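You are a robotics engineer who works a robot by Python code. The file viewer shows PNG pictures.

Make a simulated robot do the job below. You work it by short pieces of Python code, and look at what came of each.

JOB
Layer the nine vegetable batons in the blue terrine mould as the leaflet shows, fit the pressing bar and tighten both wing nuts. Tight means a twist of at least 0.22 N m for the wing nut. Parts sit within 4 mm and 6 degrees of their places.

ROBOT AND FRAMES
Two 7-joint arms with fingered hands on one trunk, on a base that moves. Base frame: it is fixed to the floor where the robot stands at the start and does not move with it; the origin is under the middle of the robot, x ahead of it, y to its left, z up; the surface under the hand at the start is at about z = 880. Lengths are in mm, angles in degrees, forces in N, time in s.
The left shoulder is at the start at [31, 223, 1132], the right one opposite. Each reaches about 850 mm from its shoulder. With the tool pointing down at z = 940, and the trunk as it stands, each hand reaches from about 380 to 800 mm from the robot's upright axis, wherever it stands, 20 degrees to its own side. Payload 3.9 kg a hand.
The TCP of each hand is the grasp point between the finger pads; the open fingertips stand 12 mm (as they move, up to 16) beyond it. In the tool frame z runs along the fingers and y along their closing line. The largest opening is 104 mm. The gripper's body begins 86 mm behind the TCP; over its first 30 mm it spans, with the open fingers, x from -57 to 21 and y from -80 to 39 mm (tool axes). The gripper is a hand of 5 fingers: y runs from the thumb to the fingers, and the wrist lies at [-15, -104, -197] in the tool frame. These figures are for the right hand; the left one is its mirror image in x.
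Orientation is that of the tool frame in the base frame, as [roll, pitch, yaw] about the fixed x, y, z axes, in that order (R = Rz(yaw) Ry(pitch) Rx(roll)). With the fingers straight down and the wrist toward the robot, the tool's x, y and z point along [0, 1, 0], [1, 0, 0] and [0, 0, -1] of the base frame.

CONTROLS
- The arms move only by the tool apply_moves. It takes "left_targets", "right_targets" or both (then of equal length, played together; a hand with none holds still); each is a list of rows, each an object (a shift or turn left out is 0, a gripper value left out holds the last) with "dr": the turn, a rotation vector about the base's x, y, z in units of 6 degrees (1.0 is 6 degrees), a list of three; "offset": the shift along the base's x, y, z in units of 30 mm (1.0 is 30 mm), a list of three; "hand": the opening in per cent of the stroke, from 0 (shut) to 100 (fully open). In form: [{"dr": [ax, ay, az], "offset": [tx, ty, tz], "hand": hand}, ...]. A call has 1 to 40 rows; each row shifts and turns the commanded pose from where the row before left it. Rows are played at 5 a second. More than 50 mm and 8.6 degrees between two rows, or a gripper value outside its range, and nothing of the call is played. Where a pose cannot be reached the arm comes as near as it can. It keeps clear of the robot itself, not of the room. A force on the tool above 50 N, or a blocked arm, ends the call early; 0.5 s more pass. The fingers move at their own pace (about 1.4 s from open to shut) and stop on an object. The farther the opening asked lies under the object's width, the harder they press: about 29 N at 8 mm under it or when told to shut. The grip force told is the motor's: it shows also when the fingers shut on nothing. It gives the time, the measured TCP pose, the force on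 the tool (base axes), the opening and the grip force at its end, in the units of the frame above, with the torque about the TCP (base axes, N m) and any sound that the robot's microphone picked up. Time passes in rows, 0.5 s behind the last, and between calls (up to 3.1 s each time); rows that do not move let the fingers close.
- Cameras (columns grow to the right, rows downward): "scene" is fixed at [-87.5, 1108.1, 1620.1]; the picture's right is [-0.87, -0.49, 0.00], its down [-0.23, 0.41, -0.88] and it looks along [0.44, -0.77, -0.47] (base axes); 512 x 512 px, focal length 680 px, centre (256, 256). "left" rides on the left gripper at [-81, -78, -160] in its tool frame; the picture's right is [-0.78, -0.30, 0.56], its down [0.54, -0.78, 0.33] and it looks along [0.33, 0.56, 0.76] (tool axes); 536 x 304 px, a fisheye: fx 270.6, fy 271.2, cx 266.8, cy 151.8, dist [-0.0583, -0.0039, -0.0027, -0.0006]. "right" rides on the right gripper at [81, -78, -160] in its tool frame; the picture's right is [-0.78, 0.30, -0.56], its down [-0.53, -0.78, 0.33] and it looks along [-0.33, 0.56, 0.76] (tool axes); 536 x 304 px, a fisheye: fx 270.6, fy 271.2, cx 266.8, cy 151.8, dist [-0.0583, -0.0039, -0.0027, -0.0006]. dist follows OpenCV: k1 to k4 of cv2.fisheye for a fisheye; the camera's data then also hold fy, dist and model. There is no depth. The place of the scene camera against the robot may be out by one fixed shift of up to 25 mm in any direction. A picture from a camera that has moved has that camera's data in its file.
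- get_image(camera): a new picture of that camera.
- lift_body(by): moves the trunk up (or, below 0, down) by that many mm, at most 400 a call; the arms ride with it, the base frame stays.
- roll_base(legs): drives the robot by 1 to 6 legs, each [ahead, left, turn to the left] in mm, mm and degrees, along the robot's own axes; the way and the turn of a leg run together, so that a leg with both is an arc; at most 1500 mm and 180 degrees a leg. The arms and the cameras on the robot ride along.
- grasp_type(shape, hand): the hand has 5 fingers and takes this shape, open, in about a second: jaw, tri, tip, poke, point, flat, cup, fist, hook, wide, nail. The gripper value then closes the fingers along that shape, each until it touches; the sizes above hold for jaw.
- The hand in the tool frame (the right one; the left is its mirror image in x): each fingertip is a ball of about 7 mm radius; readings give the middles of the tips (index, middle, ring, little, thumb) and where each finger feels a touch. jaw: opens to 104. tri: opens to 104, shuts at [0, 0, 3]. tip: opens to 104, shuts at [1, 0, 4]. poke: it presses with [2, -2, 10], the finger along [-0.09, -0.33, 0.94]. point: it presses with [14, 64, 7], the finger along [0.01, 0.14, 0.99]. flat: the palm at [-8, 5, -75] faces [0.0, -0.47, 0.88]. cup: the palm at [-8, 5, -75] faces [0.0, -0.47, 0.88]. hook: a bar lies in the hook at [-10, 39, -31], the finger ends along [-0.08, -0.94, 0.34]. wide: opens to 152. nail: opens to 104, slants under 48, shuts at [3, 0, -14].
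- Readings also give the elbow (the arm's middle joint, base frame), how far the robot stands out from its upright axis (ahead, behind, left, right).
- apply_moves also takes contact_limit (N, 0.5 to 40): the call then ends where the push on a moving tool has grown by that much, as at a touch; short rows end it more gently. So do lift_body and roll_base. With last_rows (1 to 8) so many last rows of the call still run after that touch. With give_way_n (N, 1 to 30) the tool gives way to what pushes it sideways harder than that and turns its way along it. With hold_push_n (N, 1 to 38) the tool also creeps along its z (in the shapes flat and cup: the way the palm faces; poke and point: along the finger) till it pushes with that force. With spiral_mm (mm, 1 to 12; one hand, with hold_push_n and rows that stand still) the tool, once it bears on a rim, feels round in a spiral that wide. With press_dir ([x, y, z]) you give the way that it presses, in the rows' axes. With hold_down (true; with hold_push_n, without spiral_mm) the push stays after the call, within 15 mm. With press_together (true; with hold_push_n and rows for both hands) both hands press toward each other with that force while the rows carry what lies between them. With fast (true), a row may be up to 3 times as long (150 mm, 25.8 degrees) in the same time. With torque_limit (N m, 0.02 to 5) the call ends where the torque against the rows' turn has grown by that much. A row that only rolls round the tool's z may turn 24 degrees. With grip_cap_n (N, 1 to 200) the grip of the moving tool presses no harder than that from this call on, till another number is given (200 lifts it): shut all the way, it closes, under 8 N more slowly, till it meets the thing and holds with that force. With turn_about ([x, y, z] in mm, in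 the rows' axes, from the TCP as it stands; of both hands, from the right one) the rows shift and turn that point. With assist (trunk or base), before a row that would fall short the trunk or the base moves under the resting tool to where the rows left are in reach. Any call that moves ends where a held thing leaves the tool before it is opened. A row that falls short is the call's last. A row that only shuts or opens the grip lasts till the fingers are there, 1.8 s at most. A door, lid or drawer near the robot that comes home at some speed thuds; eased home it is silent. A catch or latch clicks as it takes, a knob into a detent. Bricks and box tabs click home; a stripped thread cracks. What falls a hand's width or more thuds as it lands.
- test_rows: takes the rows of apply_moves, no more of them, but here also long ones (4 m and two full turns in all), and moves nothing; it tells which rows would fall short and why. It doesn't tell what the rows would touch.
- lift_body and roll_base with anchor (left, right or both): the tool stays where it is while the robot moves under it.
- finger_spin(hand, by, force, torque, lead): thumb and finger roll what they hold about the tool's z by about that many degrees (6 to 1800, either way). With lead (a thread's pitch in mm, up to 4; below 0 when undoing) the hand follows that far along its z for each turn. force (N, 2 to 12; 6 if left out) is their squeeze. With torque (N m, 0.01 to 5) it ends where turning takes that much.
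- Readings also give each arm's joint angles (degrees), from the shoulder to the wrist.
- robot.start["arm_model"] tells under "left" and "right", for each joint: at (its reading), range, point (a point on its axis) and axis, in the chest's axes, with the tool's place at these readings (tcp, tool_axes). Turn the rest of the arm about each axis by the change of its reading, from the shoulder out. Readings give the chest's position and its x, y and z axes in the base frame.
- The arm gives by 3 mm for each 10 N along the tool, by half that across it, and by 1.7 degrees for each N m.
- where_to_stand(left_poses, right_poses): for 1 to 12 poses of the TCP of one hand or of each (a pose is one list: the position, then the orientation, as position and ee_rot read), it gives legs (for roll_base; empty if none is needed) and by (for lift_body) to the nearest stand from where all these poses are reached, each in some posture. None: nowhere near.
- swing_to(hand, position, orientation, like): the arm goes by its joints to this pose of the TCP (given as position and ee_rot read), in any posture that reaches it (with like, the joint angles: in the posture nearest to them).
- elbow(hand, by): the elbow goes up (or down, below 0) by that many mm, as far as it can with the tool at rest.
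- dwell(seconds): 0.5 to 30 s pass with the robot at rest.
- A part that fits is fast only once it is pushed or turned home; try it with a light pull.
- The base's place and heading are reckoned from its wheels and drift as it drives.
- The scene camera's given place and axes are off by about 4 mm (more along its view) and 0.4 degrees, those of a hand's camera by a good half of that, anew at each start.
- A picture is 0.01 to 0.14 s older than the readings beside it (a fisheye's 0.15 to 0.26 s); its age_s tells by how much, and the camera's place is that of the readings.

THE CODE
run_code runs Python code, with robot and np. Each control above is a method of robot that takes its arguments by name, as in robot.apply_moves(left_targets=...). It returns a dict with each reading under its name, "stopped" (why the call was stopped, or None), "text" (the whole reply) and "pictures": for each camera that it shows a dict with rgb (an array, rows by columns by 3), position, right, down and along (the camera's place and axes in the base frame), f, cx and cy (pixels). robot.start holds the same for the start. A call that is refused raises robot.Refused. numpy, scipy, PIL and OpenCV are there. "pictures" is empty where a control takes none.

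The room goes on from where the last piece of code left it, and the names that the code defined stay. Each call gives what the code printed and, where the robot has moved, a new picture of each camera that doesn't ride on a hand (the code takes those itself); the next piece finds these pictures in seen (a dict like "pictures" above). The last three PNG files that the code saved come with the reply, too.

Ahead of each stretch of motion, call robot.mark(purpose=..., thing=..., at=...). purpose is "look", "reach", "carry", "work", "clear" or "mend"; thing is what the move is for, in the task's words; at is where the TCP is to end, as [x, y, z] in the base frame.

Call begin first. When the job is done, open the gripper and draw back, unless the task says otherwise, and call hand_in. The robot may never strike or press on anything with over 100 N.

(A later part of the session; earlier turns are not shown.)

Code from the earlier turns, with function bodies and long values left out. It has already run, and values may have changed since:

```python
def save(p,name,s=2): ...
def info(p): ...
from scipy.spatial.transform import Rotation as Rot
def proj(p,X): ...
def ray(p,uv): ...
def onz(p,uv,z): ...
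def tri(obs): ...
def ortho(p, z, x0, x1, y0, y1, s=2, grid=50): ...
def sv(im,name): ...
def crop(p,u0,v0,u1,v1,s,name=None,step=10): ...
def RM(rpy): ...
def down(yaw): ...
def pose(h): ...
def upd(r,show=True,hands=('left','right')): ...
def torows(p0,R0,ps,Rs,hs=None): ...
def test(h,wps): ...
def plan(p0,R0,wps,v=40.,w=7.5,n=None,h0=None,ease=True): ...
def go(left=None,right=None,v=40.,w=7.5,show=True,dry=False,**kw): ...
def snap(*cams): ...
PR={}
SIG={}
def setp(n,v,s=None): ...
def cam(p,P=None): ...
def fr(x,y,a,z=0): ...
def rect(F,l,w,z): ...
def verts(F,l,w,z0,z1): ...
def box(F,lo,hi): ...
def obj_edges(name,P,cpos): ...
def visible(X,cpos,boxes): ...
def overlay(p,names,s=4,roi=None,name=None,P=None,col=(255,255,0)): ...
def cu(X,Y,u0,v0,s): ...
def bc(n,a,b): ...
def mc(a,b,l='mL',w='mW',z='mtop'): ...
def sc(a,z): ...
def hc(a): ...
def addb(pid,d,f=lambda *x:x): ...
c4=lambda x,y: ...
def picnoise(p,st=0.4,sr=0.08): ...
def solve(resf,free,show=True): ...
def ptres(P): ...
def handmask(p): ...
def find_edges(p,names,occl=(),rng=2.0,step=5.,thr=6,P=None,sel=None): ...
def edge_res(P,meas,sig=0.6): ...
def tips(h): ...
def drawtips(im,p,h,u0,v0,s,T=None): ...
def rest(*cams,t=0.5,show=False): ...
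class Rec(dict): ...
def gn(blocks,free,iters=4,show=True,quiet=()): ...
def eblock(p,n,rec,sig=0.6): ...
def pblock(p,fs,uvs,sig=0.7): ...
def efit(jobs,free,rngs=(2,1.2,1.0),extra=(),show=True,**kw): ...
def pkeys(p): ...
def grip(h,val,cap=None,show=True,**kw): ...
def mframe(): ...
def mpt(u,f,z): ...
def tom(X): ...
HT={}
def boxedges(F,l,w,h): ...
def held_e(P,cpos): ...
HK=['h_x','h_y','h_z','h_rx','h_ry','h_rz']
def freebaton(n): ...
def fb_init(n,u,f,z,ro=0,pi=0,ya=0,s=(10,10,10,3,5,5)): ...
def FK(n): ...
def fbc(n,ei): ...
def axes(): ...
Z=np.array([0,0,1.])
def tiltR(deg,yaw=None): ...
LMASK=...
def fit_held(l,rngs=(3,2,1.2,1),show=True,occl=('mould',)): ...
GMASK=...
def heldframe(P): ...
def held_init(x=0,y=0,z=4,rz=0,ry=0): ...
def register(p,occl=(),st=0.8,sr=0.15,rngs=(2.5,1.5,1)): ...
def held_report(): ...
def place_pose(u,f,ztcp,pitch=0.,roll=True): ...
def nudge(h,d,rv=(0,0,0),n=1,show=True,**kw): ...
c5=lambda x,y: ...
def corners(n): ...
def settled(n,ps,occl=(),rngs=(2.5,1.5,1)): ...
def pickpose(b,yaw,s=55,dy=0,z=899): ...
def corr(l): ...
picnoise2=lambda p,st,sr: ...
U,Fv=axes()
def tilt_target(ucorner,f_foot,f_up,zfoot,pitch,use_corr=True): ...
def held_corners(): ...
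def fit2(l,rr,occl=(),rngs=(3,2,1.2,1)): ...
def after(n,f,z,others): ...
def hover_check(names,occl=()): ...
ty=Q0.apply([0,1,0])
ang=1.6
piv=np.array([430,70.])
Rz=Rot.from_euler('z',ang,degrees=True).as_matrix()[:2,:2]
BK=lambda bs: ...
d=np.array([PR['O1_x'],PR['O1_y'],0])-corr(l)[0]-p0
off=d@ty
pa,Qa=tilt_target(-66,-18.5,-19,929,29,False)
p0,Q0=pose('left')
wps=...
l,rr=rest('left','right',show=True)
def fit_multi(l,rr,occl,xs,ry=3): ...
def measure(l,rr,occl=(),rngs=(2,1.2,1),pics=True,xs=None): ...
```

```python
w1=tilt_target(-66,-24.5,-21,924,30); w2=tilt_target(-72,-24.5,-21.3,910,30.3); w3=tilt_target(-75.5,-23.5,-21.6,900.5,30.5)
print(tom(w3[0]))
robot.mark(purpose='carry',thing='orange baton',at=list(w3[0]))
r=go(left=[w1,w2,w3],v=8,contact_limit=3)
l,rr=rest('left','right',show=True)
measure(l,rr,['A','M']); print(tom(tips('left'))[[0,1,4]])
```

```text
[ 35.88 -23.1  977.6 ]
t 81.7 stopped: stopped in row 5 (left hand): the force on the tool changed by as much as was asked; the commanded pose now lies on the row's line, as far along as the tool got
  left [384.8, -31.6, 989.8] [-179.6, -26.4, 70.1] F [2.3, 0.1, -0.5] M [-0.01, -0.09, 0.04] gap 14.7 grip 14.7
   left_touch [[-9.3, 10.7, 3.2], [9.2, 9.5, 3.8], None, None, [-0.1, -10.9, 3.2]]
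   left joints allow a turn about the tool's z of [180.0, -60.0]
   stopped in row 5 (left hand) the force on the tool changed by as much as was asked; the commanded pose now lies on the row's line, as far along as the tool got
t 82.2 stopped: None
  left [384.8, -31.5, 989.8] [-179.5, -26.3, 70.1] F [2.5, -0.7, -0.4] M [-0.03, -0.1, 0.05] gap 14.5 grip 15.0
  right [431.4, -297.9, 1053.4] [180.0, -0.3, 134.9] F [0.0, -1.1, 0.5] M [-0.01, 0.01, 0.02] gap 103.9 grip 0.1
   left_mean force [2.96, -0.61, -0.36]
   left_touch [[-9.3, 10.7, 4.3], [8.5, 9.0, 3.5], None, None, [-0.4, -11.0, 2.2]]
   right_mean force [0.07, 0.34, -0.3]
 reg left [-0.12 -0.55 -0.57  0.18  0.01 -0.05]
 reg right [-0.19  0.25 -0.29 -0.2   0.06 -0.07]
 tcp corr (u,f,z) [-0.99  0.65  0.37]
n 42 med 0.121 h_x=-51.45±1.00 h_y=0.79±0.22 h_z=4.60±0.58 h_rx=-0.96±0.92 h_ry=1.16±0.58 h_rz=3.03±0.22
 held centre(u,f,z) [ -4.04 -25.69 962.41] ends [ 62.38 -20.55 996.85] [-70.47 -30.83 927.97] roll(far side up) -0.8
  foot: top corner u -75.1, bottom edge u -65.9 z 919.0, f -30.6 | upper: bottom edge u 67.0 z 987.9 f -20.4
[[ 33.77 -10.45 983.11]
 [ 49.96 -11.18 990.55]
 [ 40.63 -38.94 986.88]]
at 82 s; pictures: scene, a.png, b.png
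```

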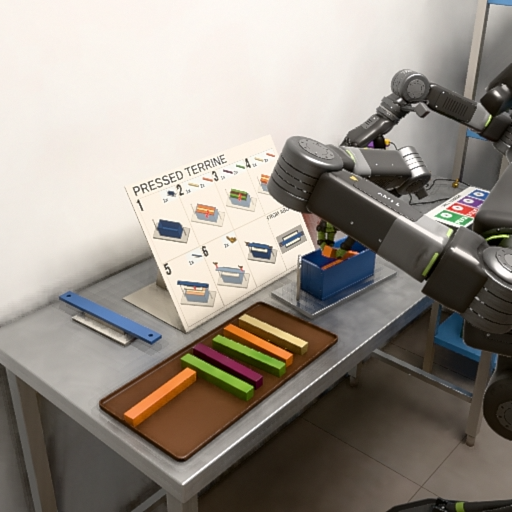

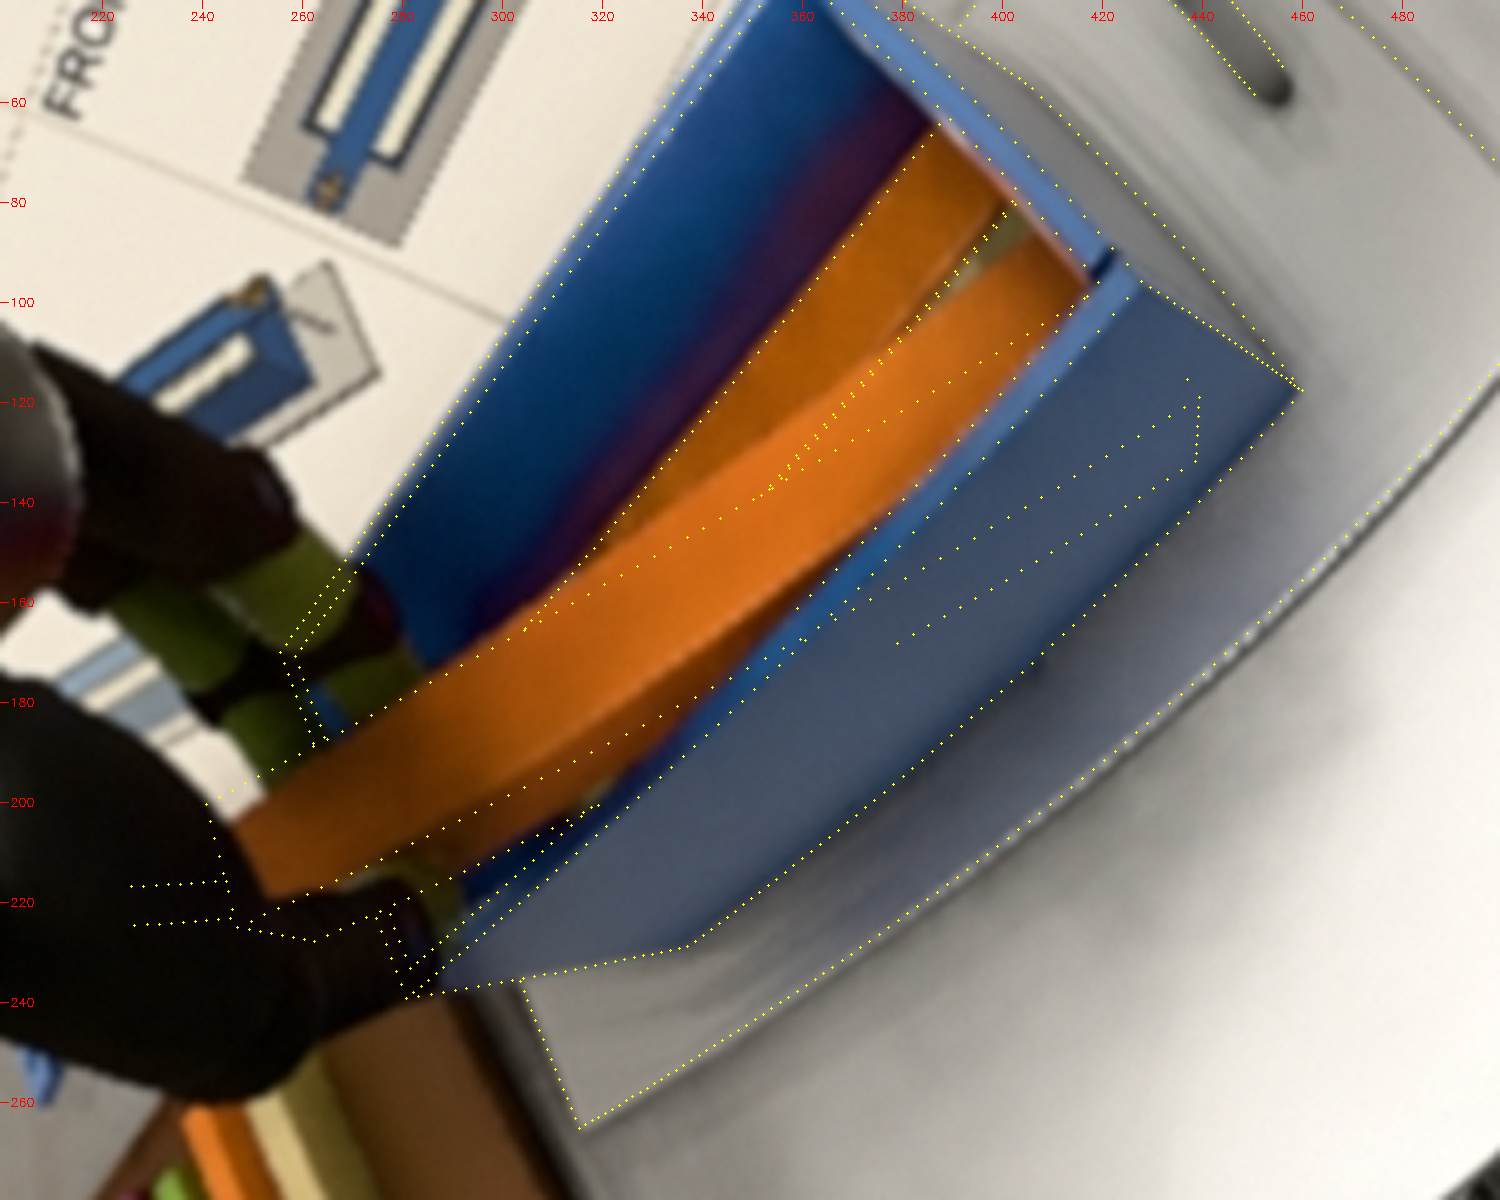

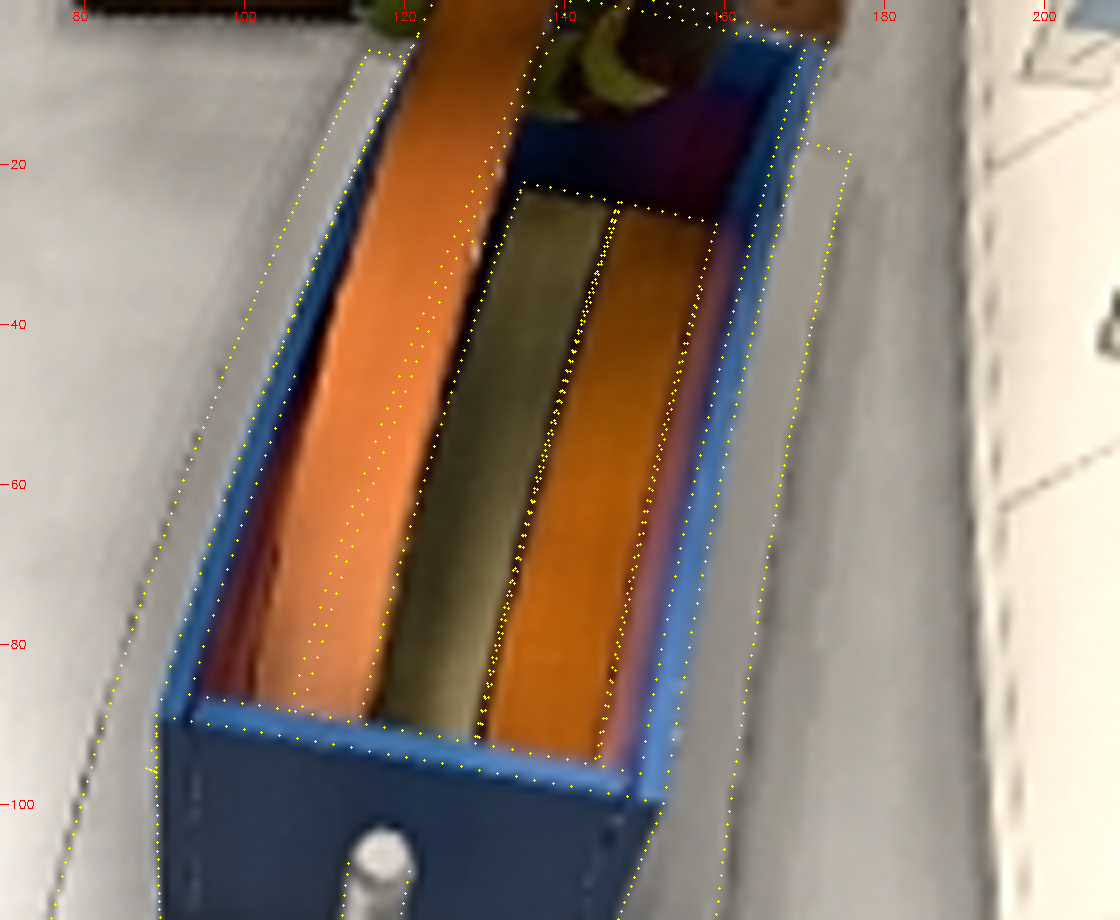

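```python
held_init(-51.4,0,5,-3,3); SIG['h_x']=(-51.4,0.3); SIG['h_rz']=(-3,3)
fit2(l,rr,['A','M'],(5,3,2,1.2,1)); held_report(); held_corners()
overlay(l,['held','mould'],5,(200,40,500,280),'a.png'); overlay(rr,['held','mould','M'],8,(70,0,210,115),'b.png')
print(tom(pose('left')[0]),tom(w1[0]),tom(w2[0]),w2[1].as_euler('xyz',degrees=True))
```

```text
n 166 med 0.226 h_x=-51.40±0.30 h_y=0.37±0.19 h_z=5.11±0.41 h_rx=-0.05±0.49 h_ry=2.24±0.35 h_rz=-3.62±0.16
 held centre(u,f,z) [ -3.39 -20.16 961.13] ends [ 62.48 -23.7  996.82] [-69.26 -16.62 925.44] roll(far side up) 1.4
  foot: top corner u -74.0, bottom edge u -64.5 z 916.6, f -16.6 | upper: bottom edge u 67.3 z 988.0 f -23.7
[ 40.5  -23.61 989.8 ] [  45.88  -22.78 1000.21] [ 39.58 -23.03 986.75] [-179.52  -26.33   69.98]
at 82 s; pictures: a.png, b.png
```

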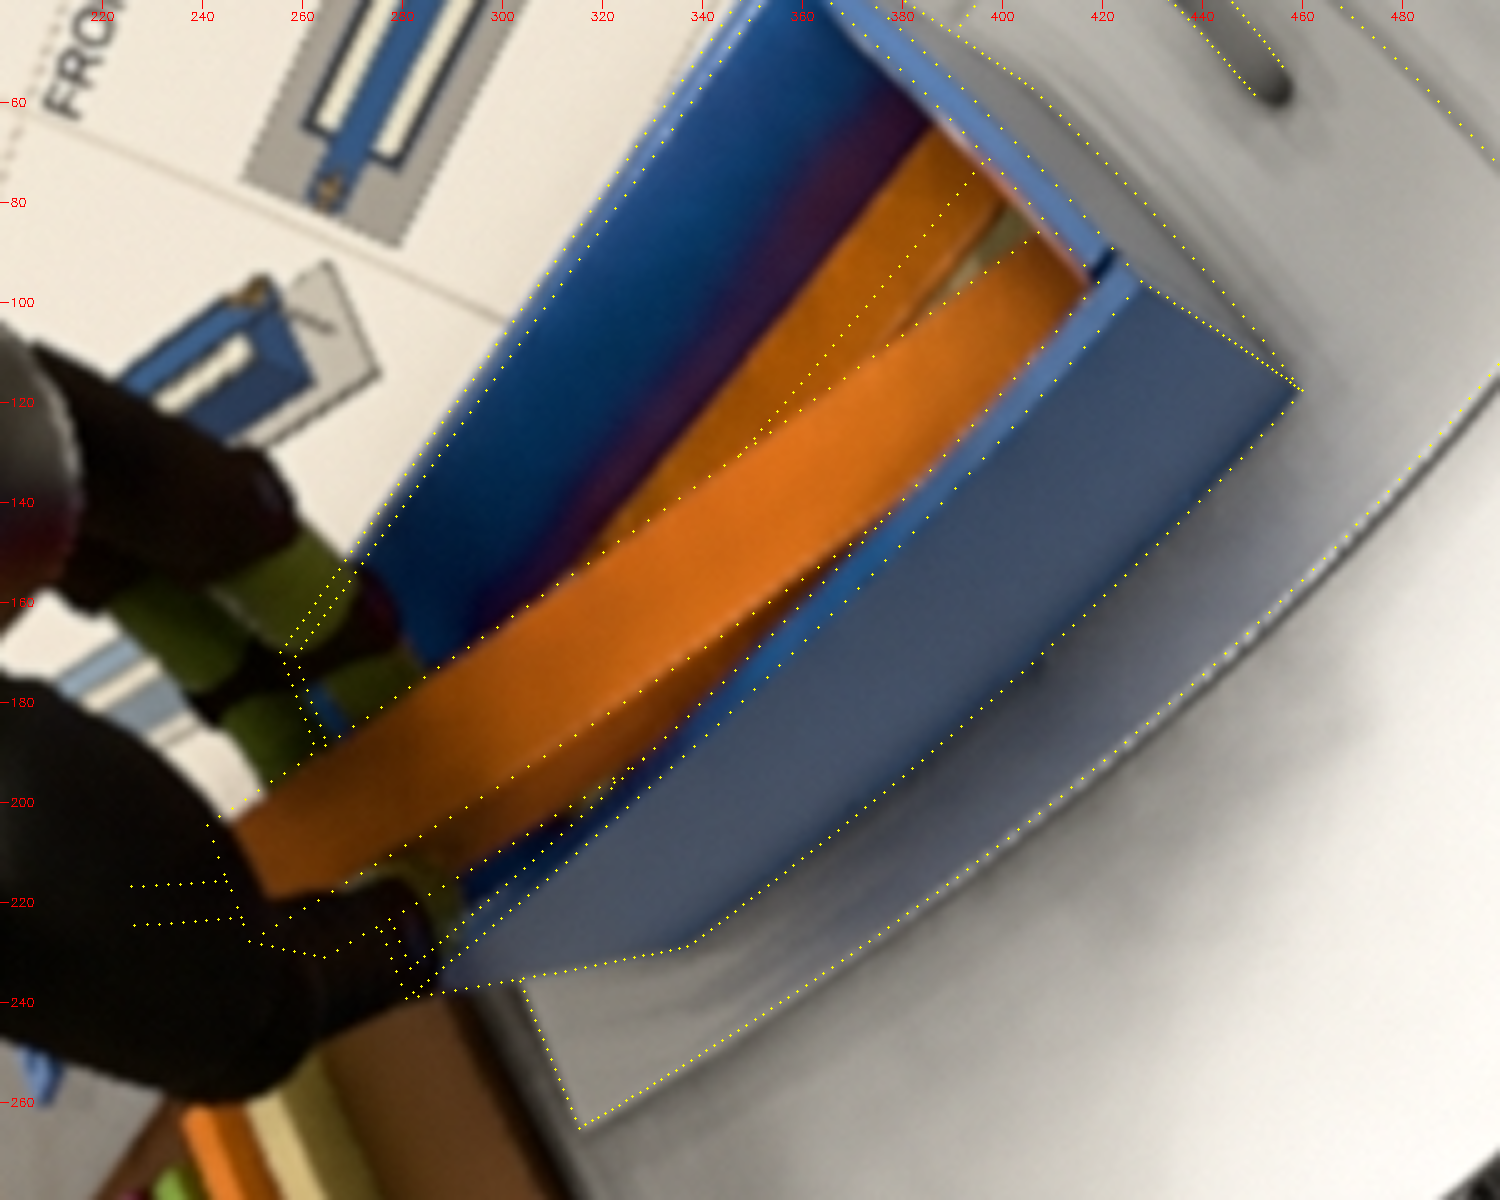

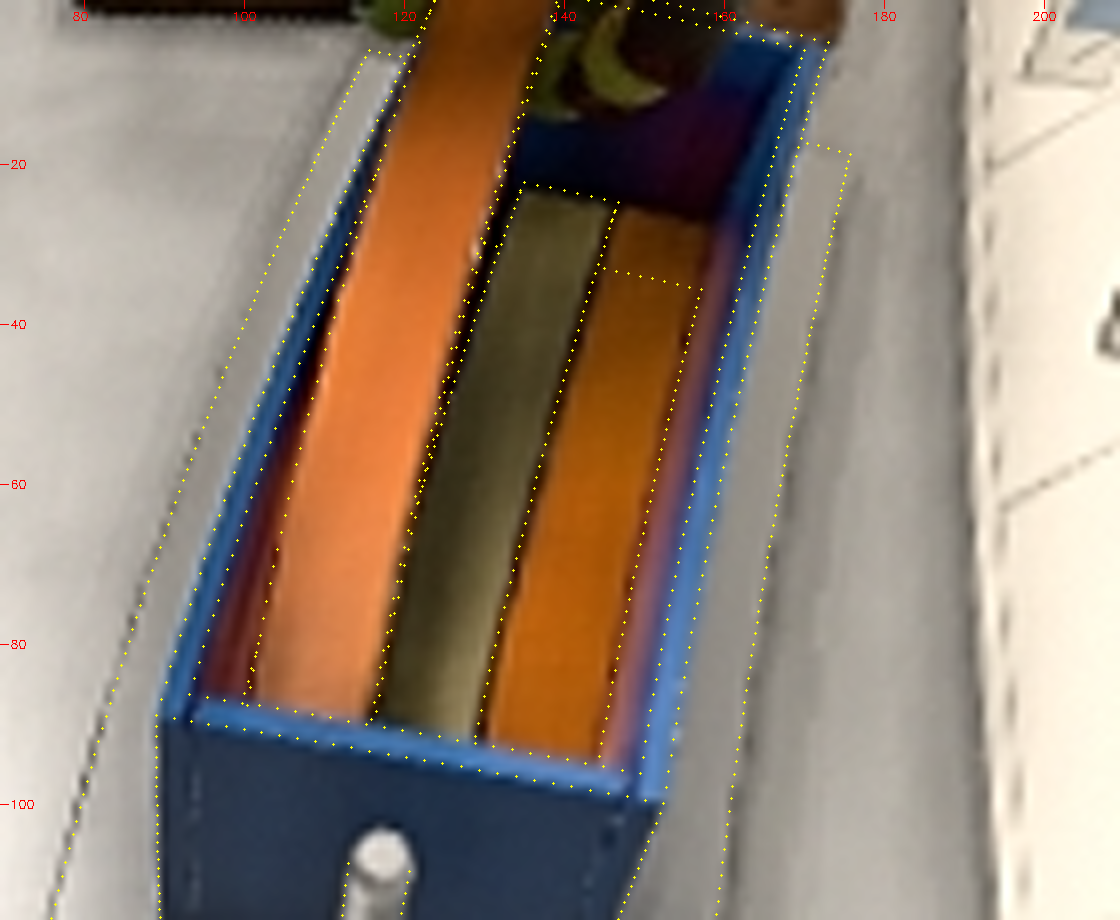

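```python
r=nudge('left',3.8*Fv+4*Z+1.5*U)
l,rr=rest('left','right',show=True)
held_init(-51.4,-0.3,5,-1,3.5); SIG['h_x']=(-51.4,0.3); SIG['h_rz']=(-1,3)
measure(l,rr,['A','M'],rngs=(5,3,2,1.2,1))
```

```text
t 82.8 stopped: None
  left [386.9, -31.5, 993.0] [-179.4, -26.3, 70.1] F [0.2, -0.5, -0.2] M [0.02, -0.02, 0.02] gap 15.7 grip 14.9
   left_touch [[-9.9, 8.8, 3.2], [9.4, 8.7, 2.9], None, None, [0.7, -10.4, 2.7]]
   left joints allow a turn about the tool's z of [180.0, -60.0]
t 83.3 stopped: None
  left [387.3, -31.3, 993.0] [-179.4, -26.4, 70.1] F [0.2, -0.2, 0.4] M [0.04, -0.03, 0.01] gap 15.8 grip 14.9
  right [431.2, -297.6, 1052.2] [180.0, -0.3, 134.9] F [0.5, 0.1, -0.5] M [-0.02, 0.02, 0.01] gap 103.9 grip 0.0
   left_mean force [0.25, 0.08, -0.73]
   left_touch [[-9.5, 9.7, 4.0], [9.7, 8.4, 2.8], None, None, [-0.3, -10.8, 1.8]]
   right_mean force [-0.1, -0.55, -0.3]
 reg left [-0.14 -0.3   0.5   0.11 -0.03 -0.08]
 reg right [-0.16  0.31 -0.33 -0.19  0.06 -0.08]
 tcp corr (u,f,z) [ 0.01  0.88 -0.12]
n 168 med 0.183 h_x=-51.39±0.26 h_y=0.21±0.17 h_z=4.38±0.40 h_rx=0.47±0.43 h_ry=4.11±0.33 h_rz=-0.41±0.14
 held centre(u,f,z) [ -0.85 -20.63 962.91] ends [  63.8   -20.05 1000.92] [-65.5  -21.22 924.89] roll(far side up) -0.6
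  foot: top corner u -70.6, bottom edge u -60.4 z 916.2, f -21.3 | upper: bottom edge u 68.9 z 992.3 f -20.1
at 83 s; pictures: scene, a.png, b.png
```

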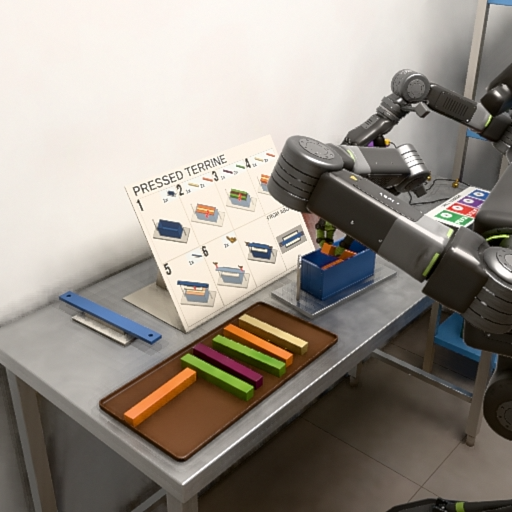

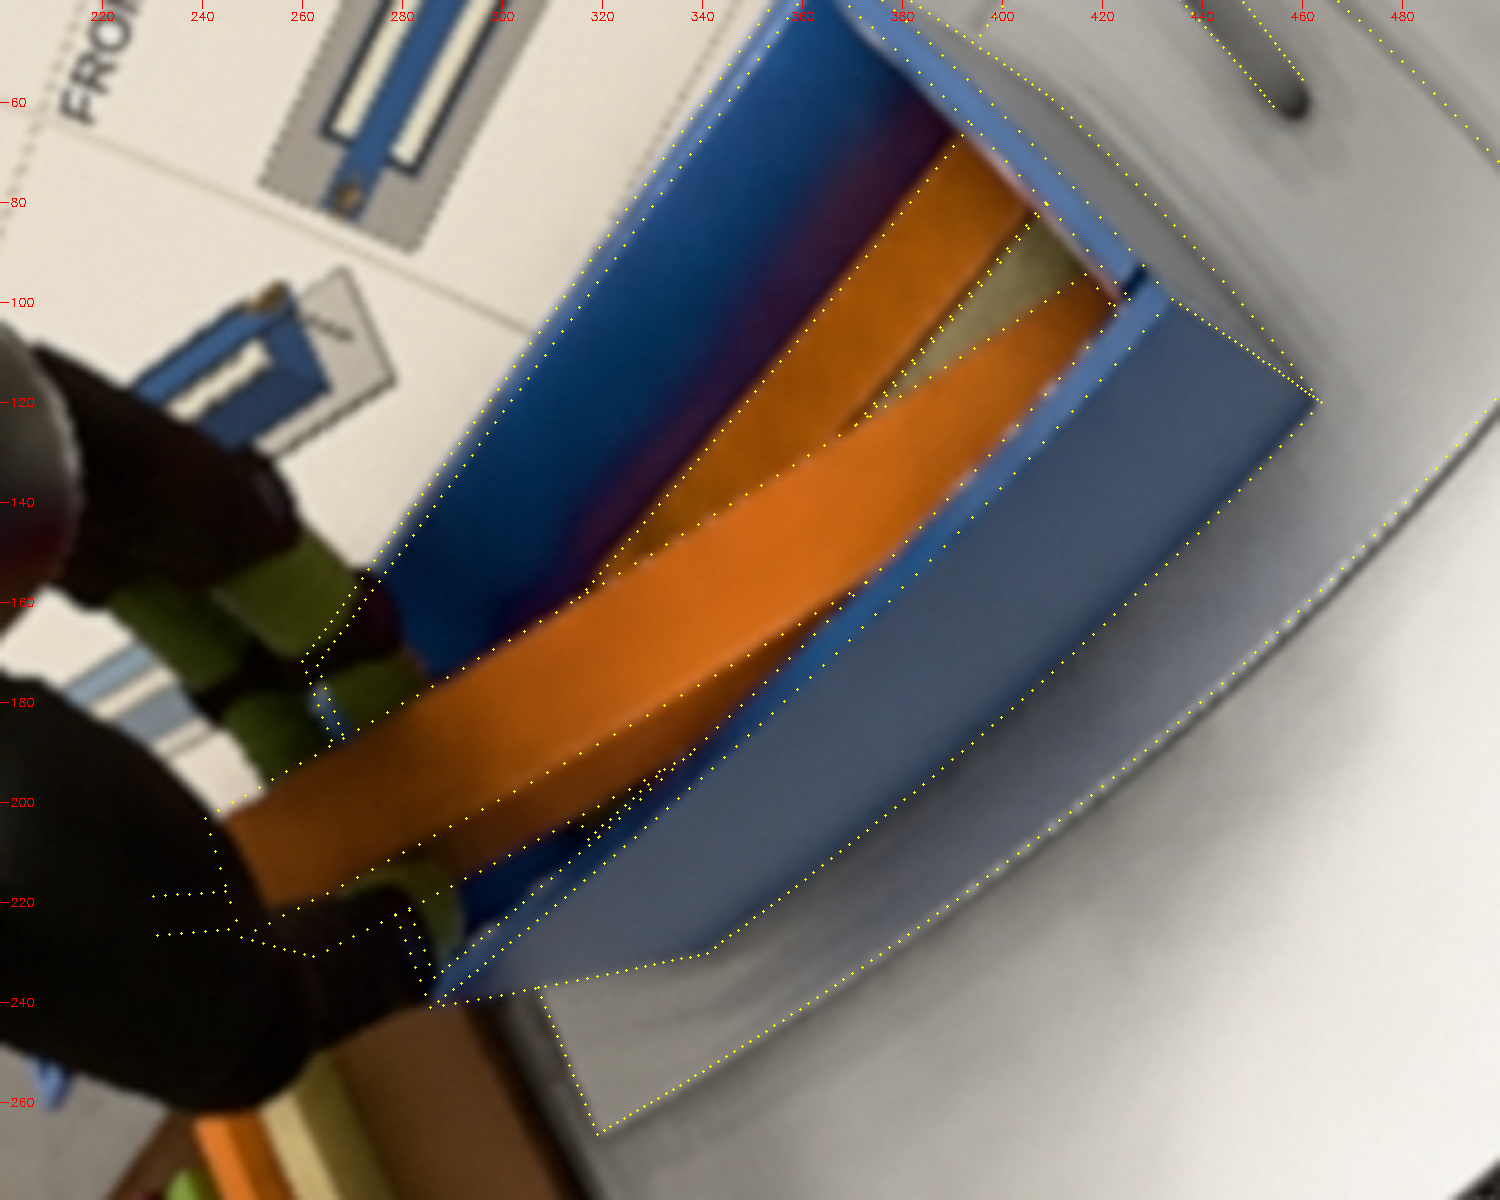

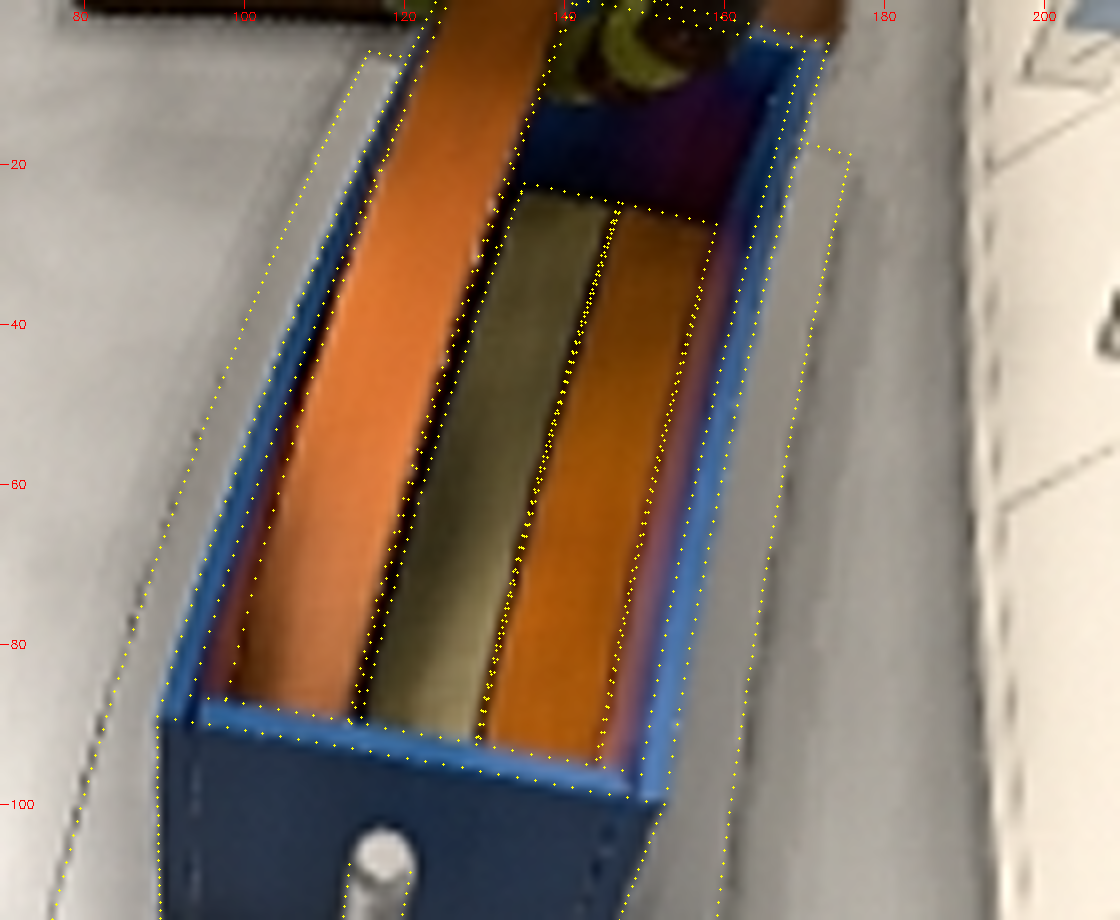

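```python
rows=[{'offset':list((-5*Z-0.5*U)/30)},{'offset':list((-6*Z-1.5*U)/30)},{'offset':list((-4.3*Z-2.5*U)/30)}]
r=upd(robot.apply_moves(left_targets=rows,contact_limit=3),hands=('left',))
l,rr=rest('left','right',show=True)
measure(l,rr,['A','M'],rngs=(4,3,2,1.2,1)); print(tom(tips('left'))[[0,1,4]])
```

```text
t 84.3 stopped: None
  left [386.2, -34.9, 980.1] [-179.4, -26.4, 70.0] F [0.9, -0.9, -1.0] M [0.03, -0.04, 0.03] gap 15.7 grip 15.0
   left_touch [[-9.7, 8.8, 4.2], [7.4, 7.9, 3.7], None, None, [0.2, -11.5, 2.5]]
   left joints allow a turn about the tool's z of [180.0, -60.0]
t 84.8 stopped: None
  left [386.1, -34.9, 980.1] [-179.4, -26.4, 70.0] F [1.2, -0.8, -1.2] M [0.01, -0.03, 0.04] gap 16.2 grip 15.2
  right [431.2, -297.6, 1052.2] [180.0, -0.3, 134.9] F [-0.5, 0.3, 0.6] M [0.02, 0.02, -0.01] gap 103.9 grip 0.0
   left_mean force [0.1, -0.02, -0.58]
   left_touch [[-8.1, 7.7, 3.2], [8.3, 7.5, 3.0], None, None, [1.0, -12.3, 2.2]]
   right_mean force [-0.33, -0.09, 0.09]
 reg left [-0.33  0.39  0.02  0.02 -0.04  0.03]
 reg right [-0.19  0.08 -0.26 -0.2   0.06 -0.13]
 tcp corr (u,f,z) [ 0.46 -0.08  0.38]
n 143 med 0.201 h_x=-51.40±0.30 h_y=0.27±0.24 h_z=5.67±0.39 h_rx=1.77±0.95 h_ry=3.64±0.37 h_rz=-0.71±0.16
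 held centre(u,f,z) [ -3.78 -21.38 949.62] ends [ 61.1  -20.98 987.24] [-68.67 -21.79 912.  ] roll(far side up) -1.7
  foot: top corner u -73.7, bottom edge u -63.6 z 903.3, f -22.1 | upper: bottom edge u 66.1 z 978.5 f -21.3
[[ 31.82  -8.33 972.35]
 [ 46.51  -8.15 980.53]
 [ 39.36 -38.26 979.63]]
at 85 s; pictures: scene, a.png, b.png
```

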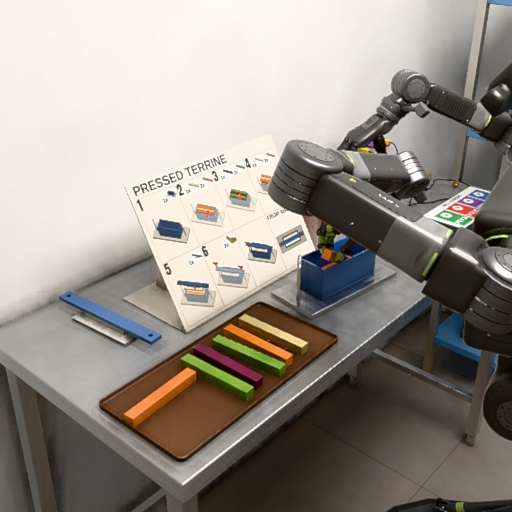

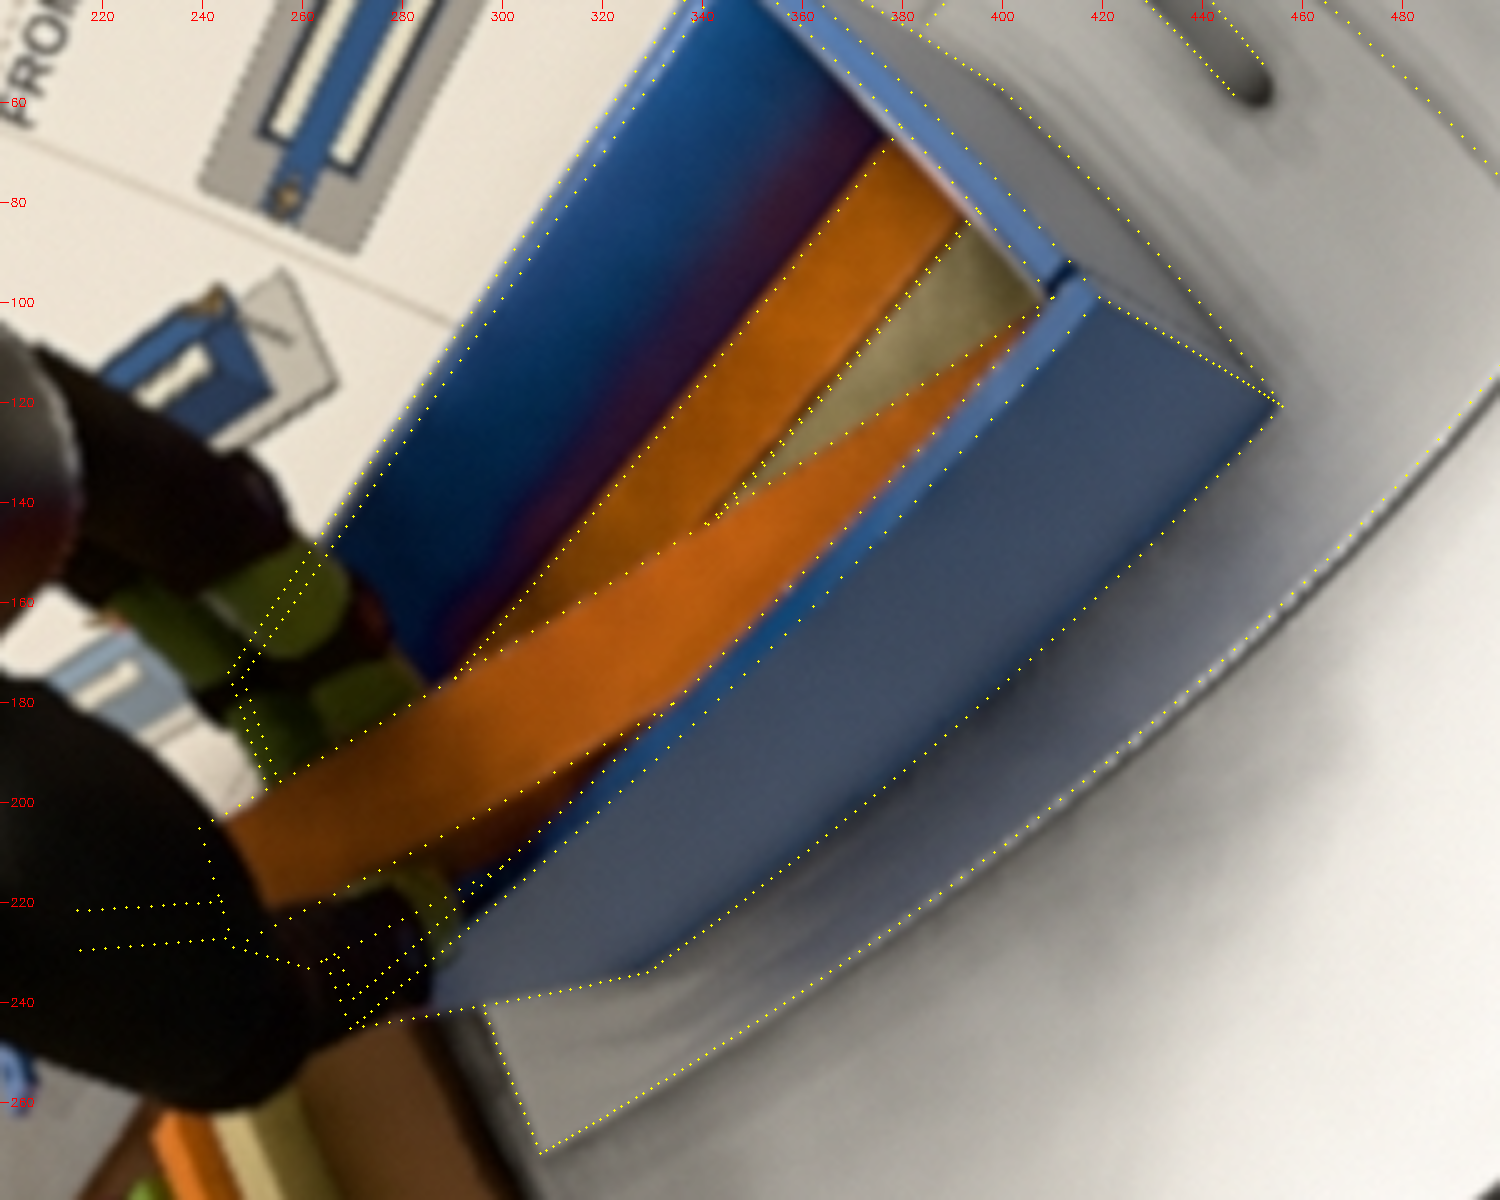

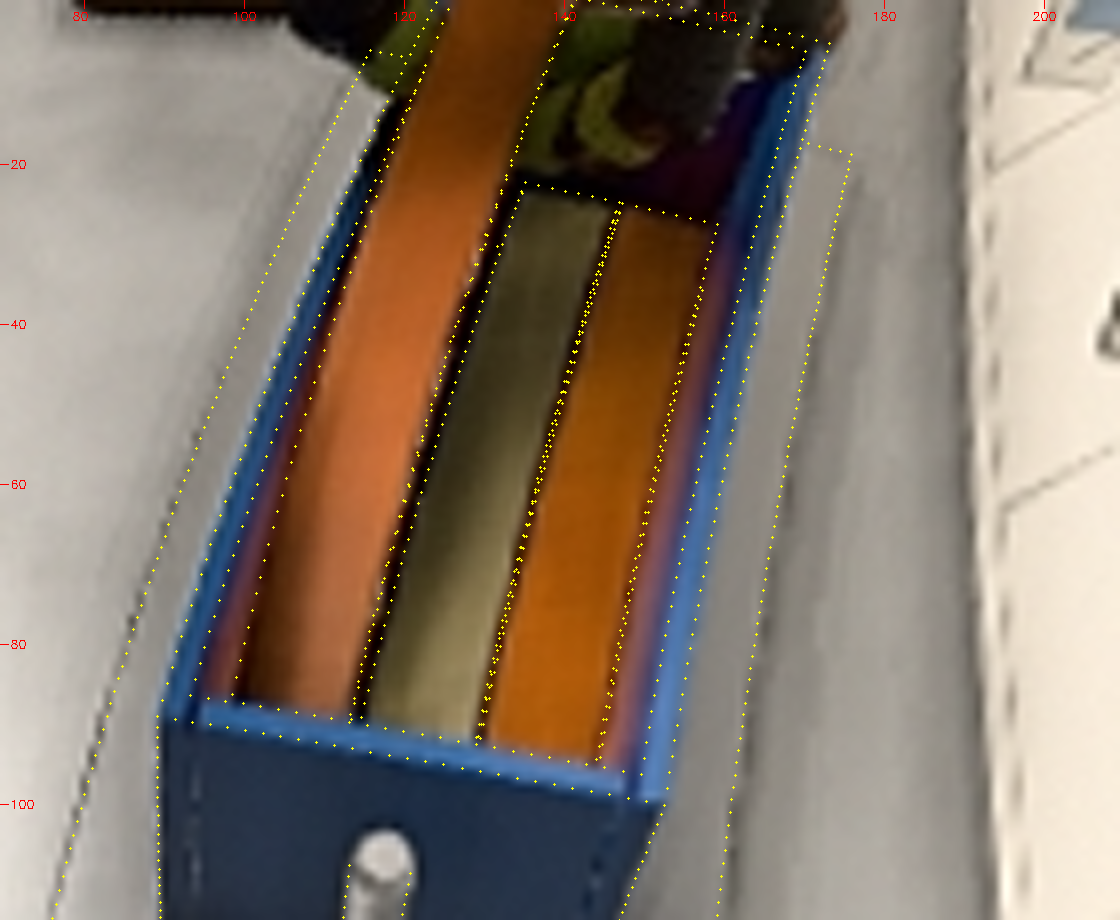

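```python
r=nudge('left',-2.5*U-3.5*Z,contact_limit=3)
robot.mark(purpose='clear',thing='orange baton',at=list(pose('left')[0]))
r=grip('left',28)
l,rr=after('N',-21,907.5,['A','M'])
```

```text
t 85.6 stopped: None
  left [385.4, -36.4, 976.2] [-179.5, -26.4, 70.1] F [0.8, 1.8, -0.7] M [0.01, -0.05, 0.02] gap 15.9 grip 15.2
   left_touch [[-8.1, 7.5, 4.5], [8.3, 7.8, 2.6], None, None, [0.3, -12.1, 1.7]]
   left joints allow a turn about the tool's z of [180.0, -60.0]
t 87.1 stopped: None
  left [385.8, -38.7, 975.5] [-179.3, -26.3, 69.9] F [-0.2, -1.0, 0.2] M [0.0, -0.02, 0.0] gap 29.9 grip 0.1
   left_mean force [0.41, 0.84, 0.21]
   right_mean force [-0.16, 0.03, 0.03]
   left joints allow a turn about the tool's z of [180.0, -60.0]
  tips [[-9.6, 22.3, 3.9], [7.8, 21.7, 3.7], [25.2, -7.0, -56.6], [37.1, -7.7, -63.4], [-0.4, -23.3, 3.1]]
t 87.6 stopped: None
  left [385.9, -38.6, 975.5] [-179.3, -26.3, 69.9] F [-0.5, 0.0, -0.8] M [-0.01, -0.01, 0.01] gap 29.9 grip 0.1
  right [431.1, -297.6, 1052.2] [180.0, -0.3, 134.9] F [0.4, 0.5, -0.1] M [-0.02, 0.02, 0.02] gap 103.9 grip 0.1
   left_mean force [0.23, -0.18, 0.27]
   right_mean force [-0.17, -0.66, 0.17]
 reg left [-1.52 -0.7  -0.52 -0.02  0.09  0.01]
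 reg right [-0.21  0.19 -0.19 -0.2   0.05 -0.07]
at 88 s; pictures: scene, a.png, b.png
```

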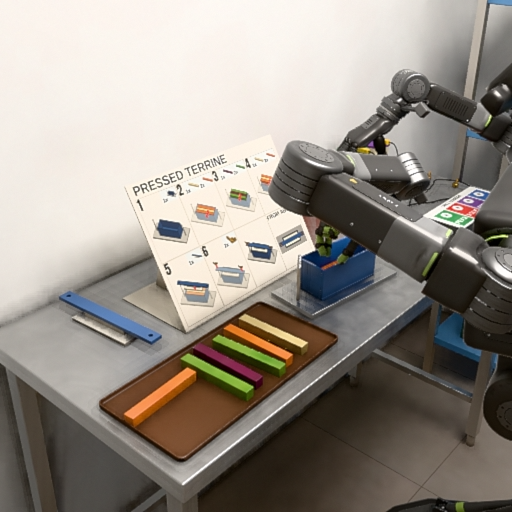

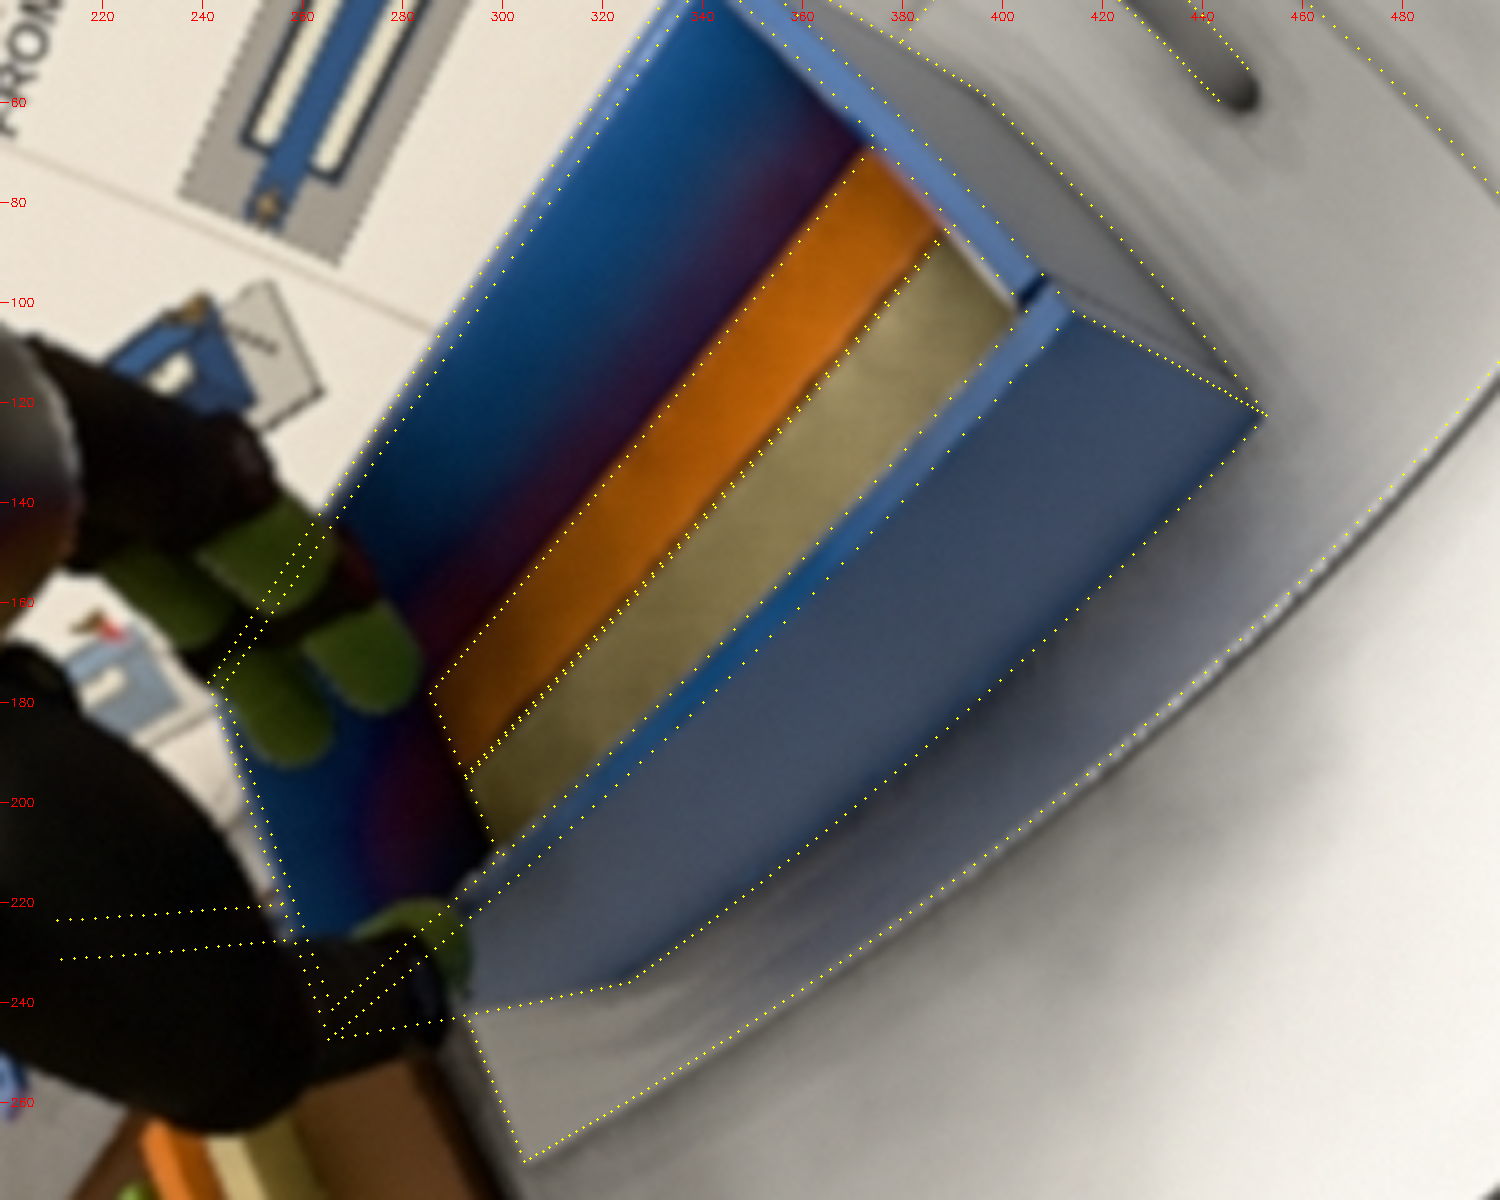

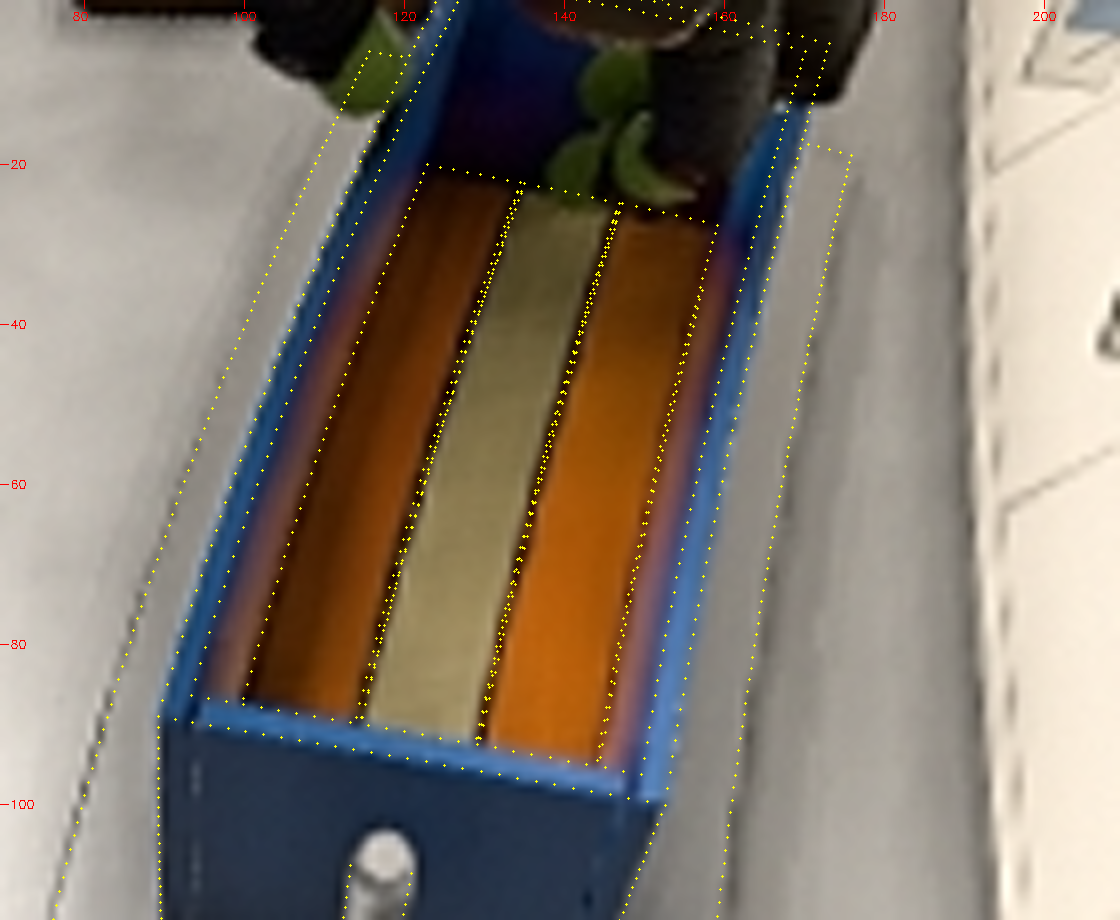

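```python
s=snap('scene')
REM=['O2','G1','P','G2','O4','Y1']
setp('O2_x',490,5);setp('O2_a',83,4)
for k in BK(REM): SIG[k]=(PR[k],4)
efit([(s,REM)],BK(REM),rngs=(3,2,1.2,1),step=4.)
overlay(s,REM,5,(90,290,350,470),'b.png')
def gap_at(b,nb,sx,yaw):
    Q=down(yaw); X=np.array([PR[b+'_x'],PR[b+'_y'],0])+Q.apply([sx,0,0]); a=np.radians(PR[nb+'_a'])
    return abs((X[:2]-[PR[nb+'_x'],PR[nb+'_y']])@[-np.sin(a),np.cos(a)])-20
yaw=PR['G1_a']+180; gp=gap_at('G1','P',54,yaw); print('gap',gp)
g,Qg=pickpose('G1',yaw,54,22-10-gp/2,899.5); Qg=down(yaw-2); print(g)
p0,Q0=pose('left')
robot.mark(purpose='reach',thing='green baton',at=list(g))
wps=[(p0+[0,0,50],tiltR(18),28),([410,90,1040],down(95)),(g+[0,-40,90],down(150)),(g+[0,0,30],Qg)]
go(left=wps,dry=True,v=45)
```

```text
n 502 med 0.101 O2_x=490.18±0.17 O2_y=419.04±0.40 O2_a=82.64±0.22 G1_x=440.00±0.44 G1_y=330.09±0.18 G1_a=-8.71±0.23 P_x=440.27±0.55 P_y=294.64±0.20 P_a=-10.64±0.24 G2_x=422.79±0.44 G2_y=250.42±0.19 G2_a=-6.01±0.25 O4_x=423.86±0.47 O4_y=214.34±0.21 O4_a=-10.69±0.26 Y1_x=416.69±0.50 Y1_y=169.30±0.22 Y1_a=-9.63±0.28
gap 12.965680914958781
[387.46 343.72 899.5 ]
17 every row is in reach
left fingertips at the last pose, as now bent (base frame): [[400.0, 364.0, 926.0], [383.0, 366.0, 926.0], [361.0, 342.0, 985.0], [349.0, 343.0, 992.0], [383.0, 321.0, 927.0]]
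at 88 s; pictures: scene, b.png
```

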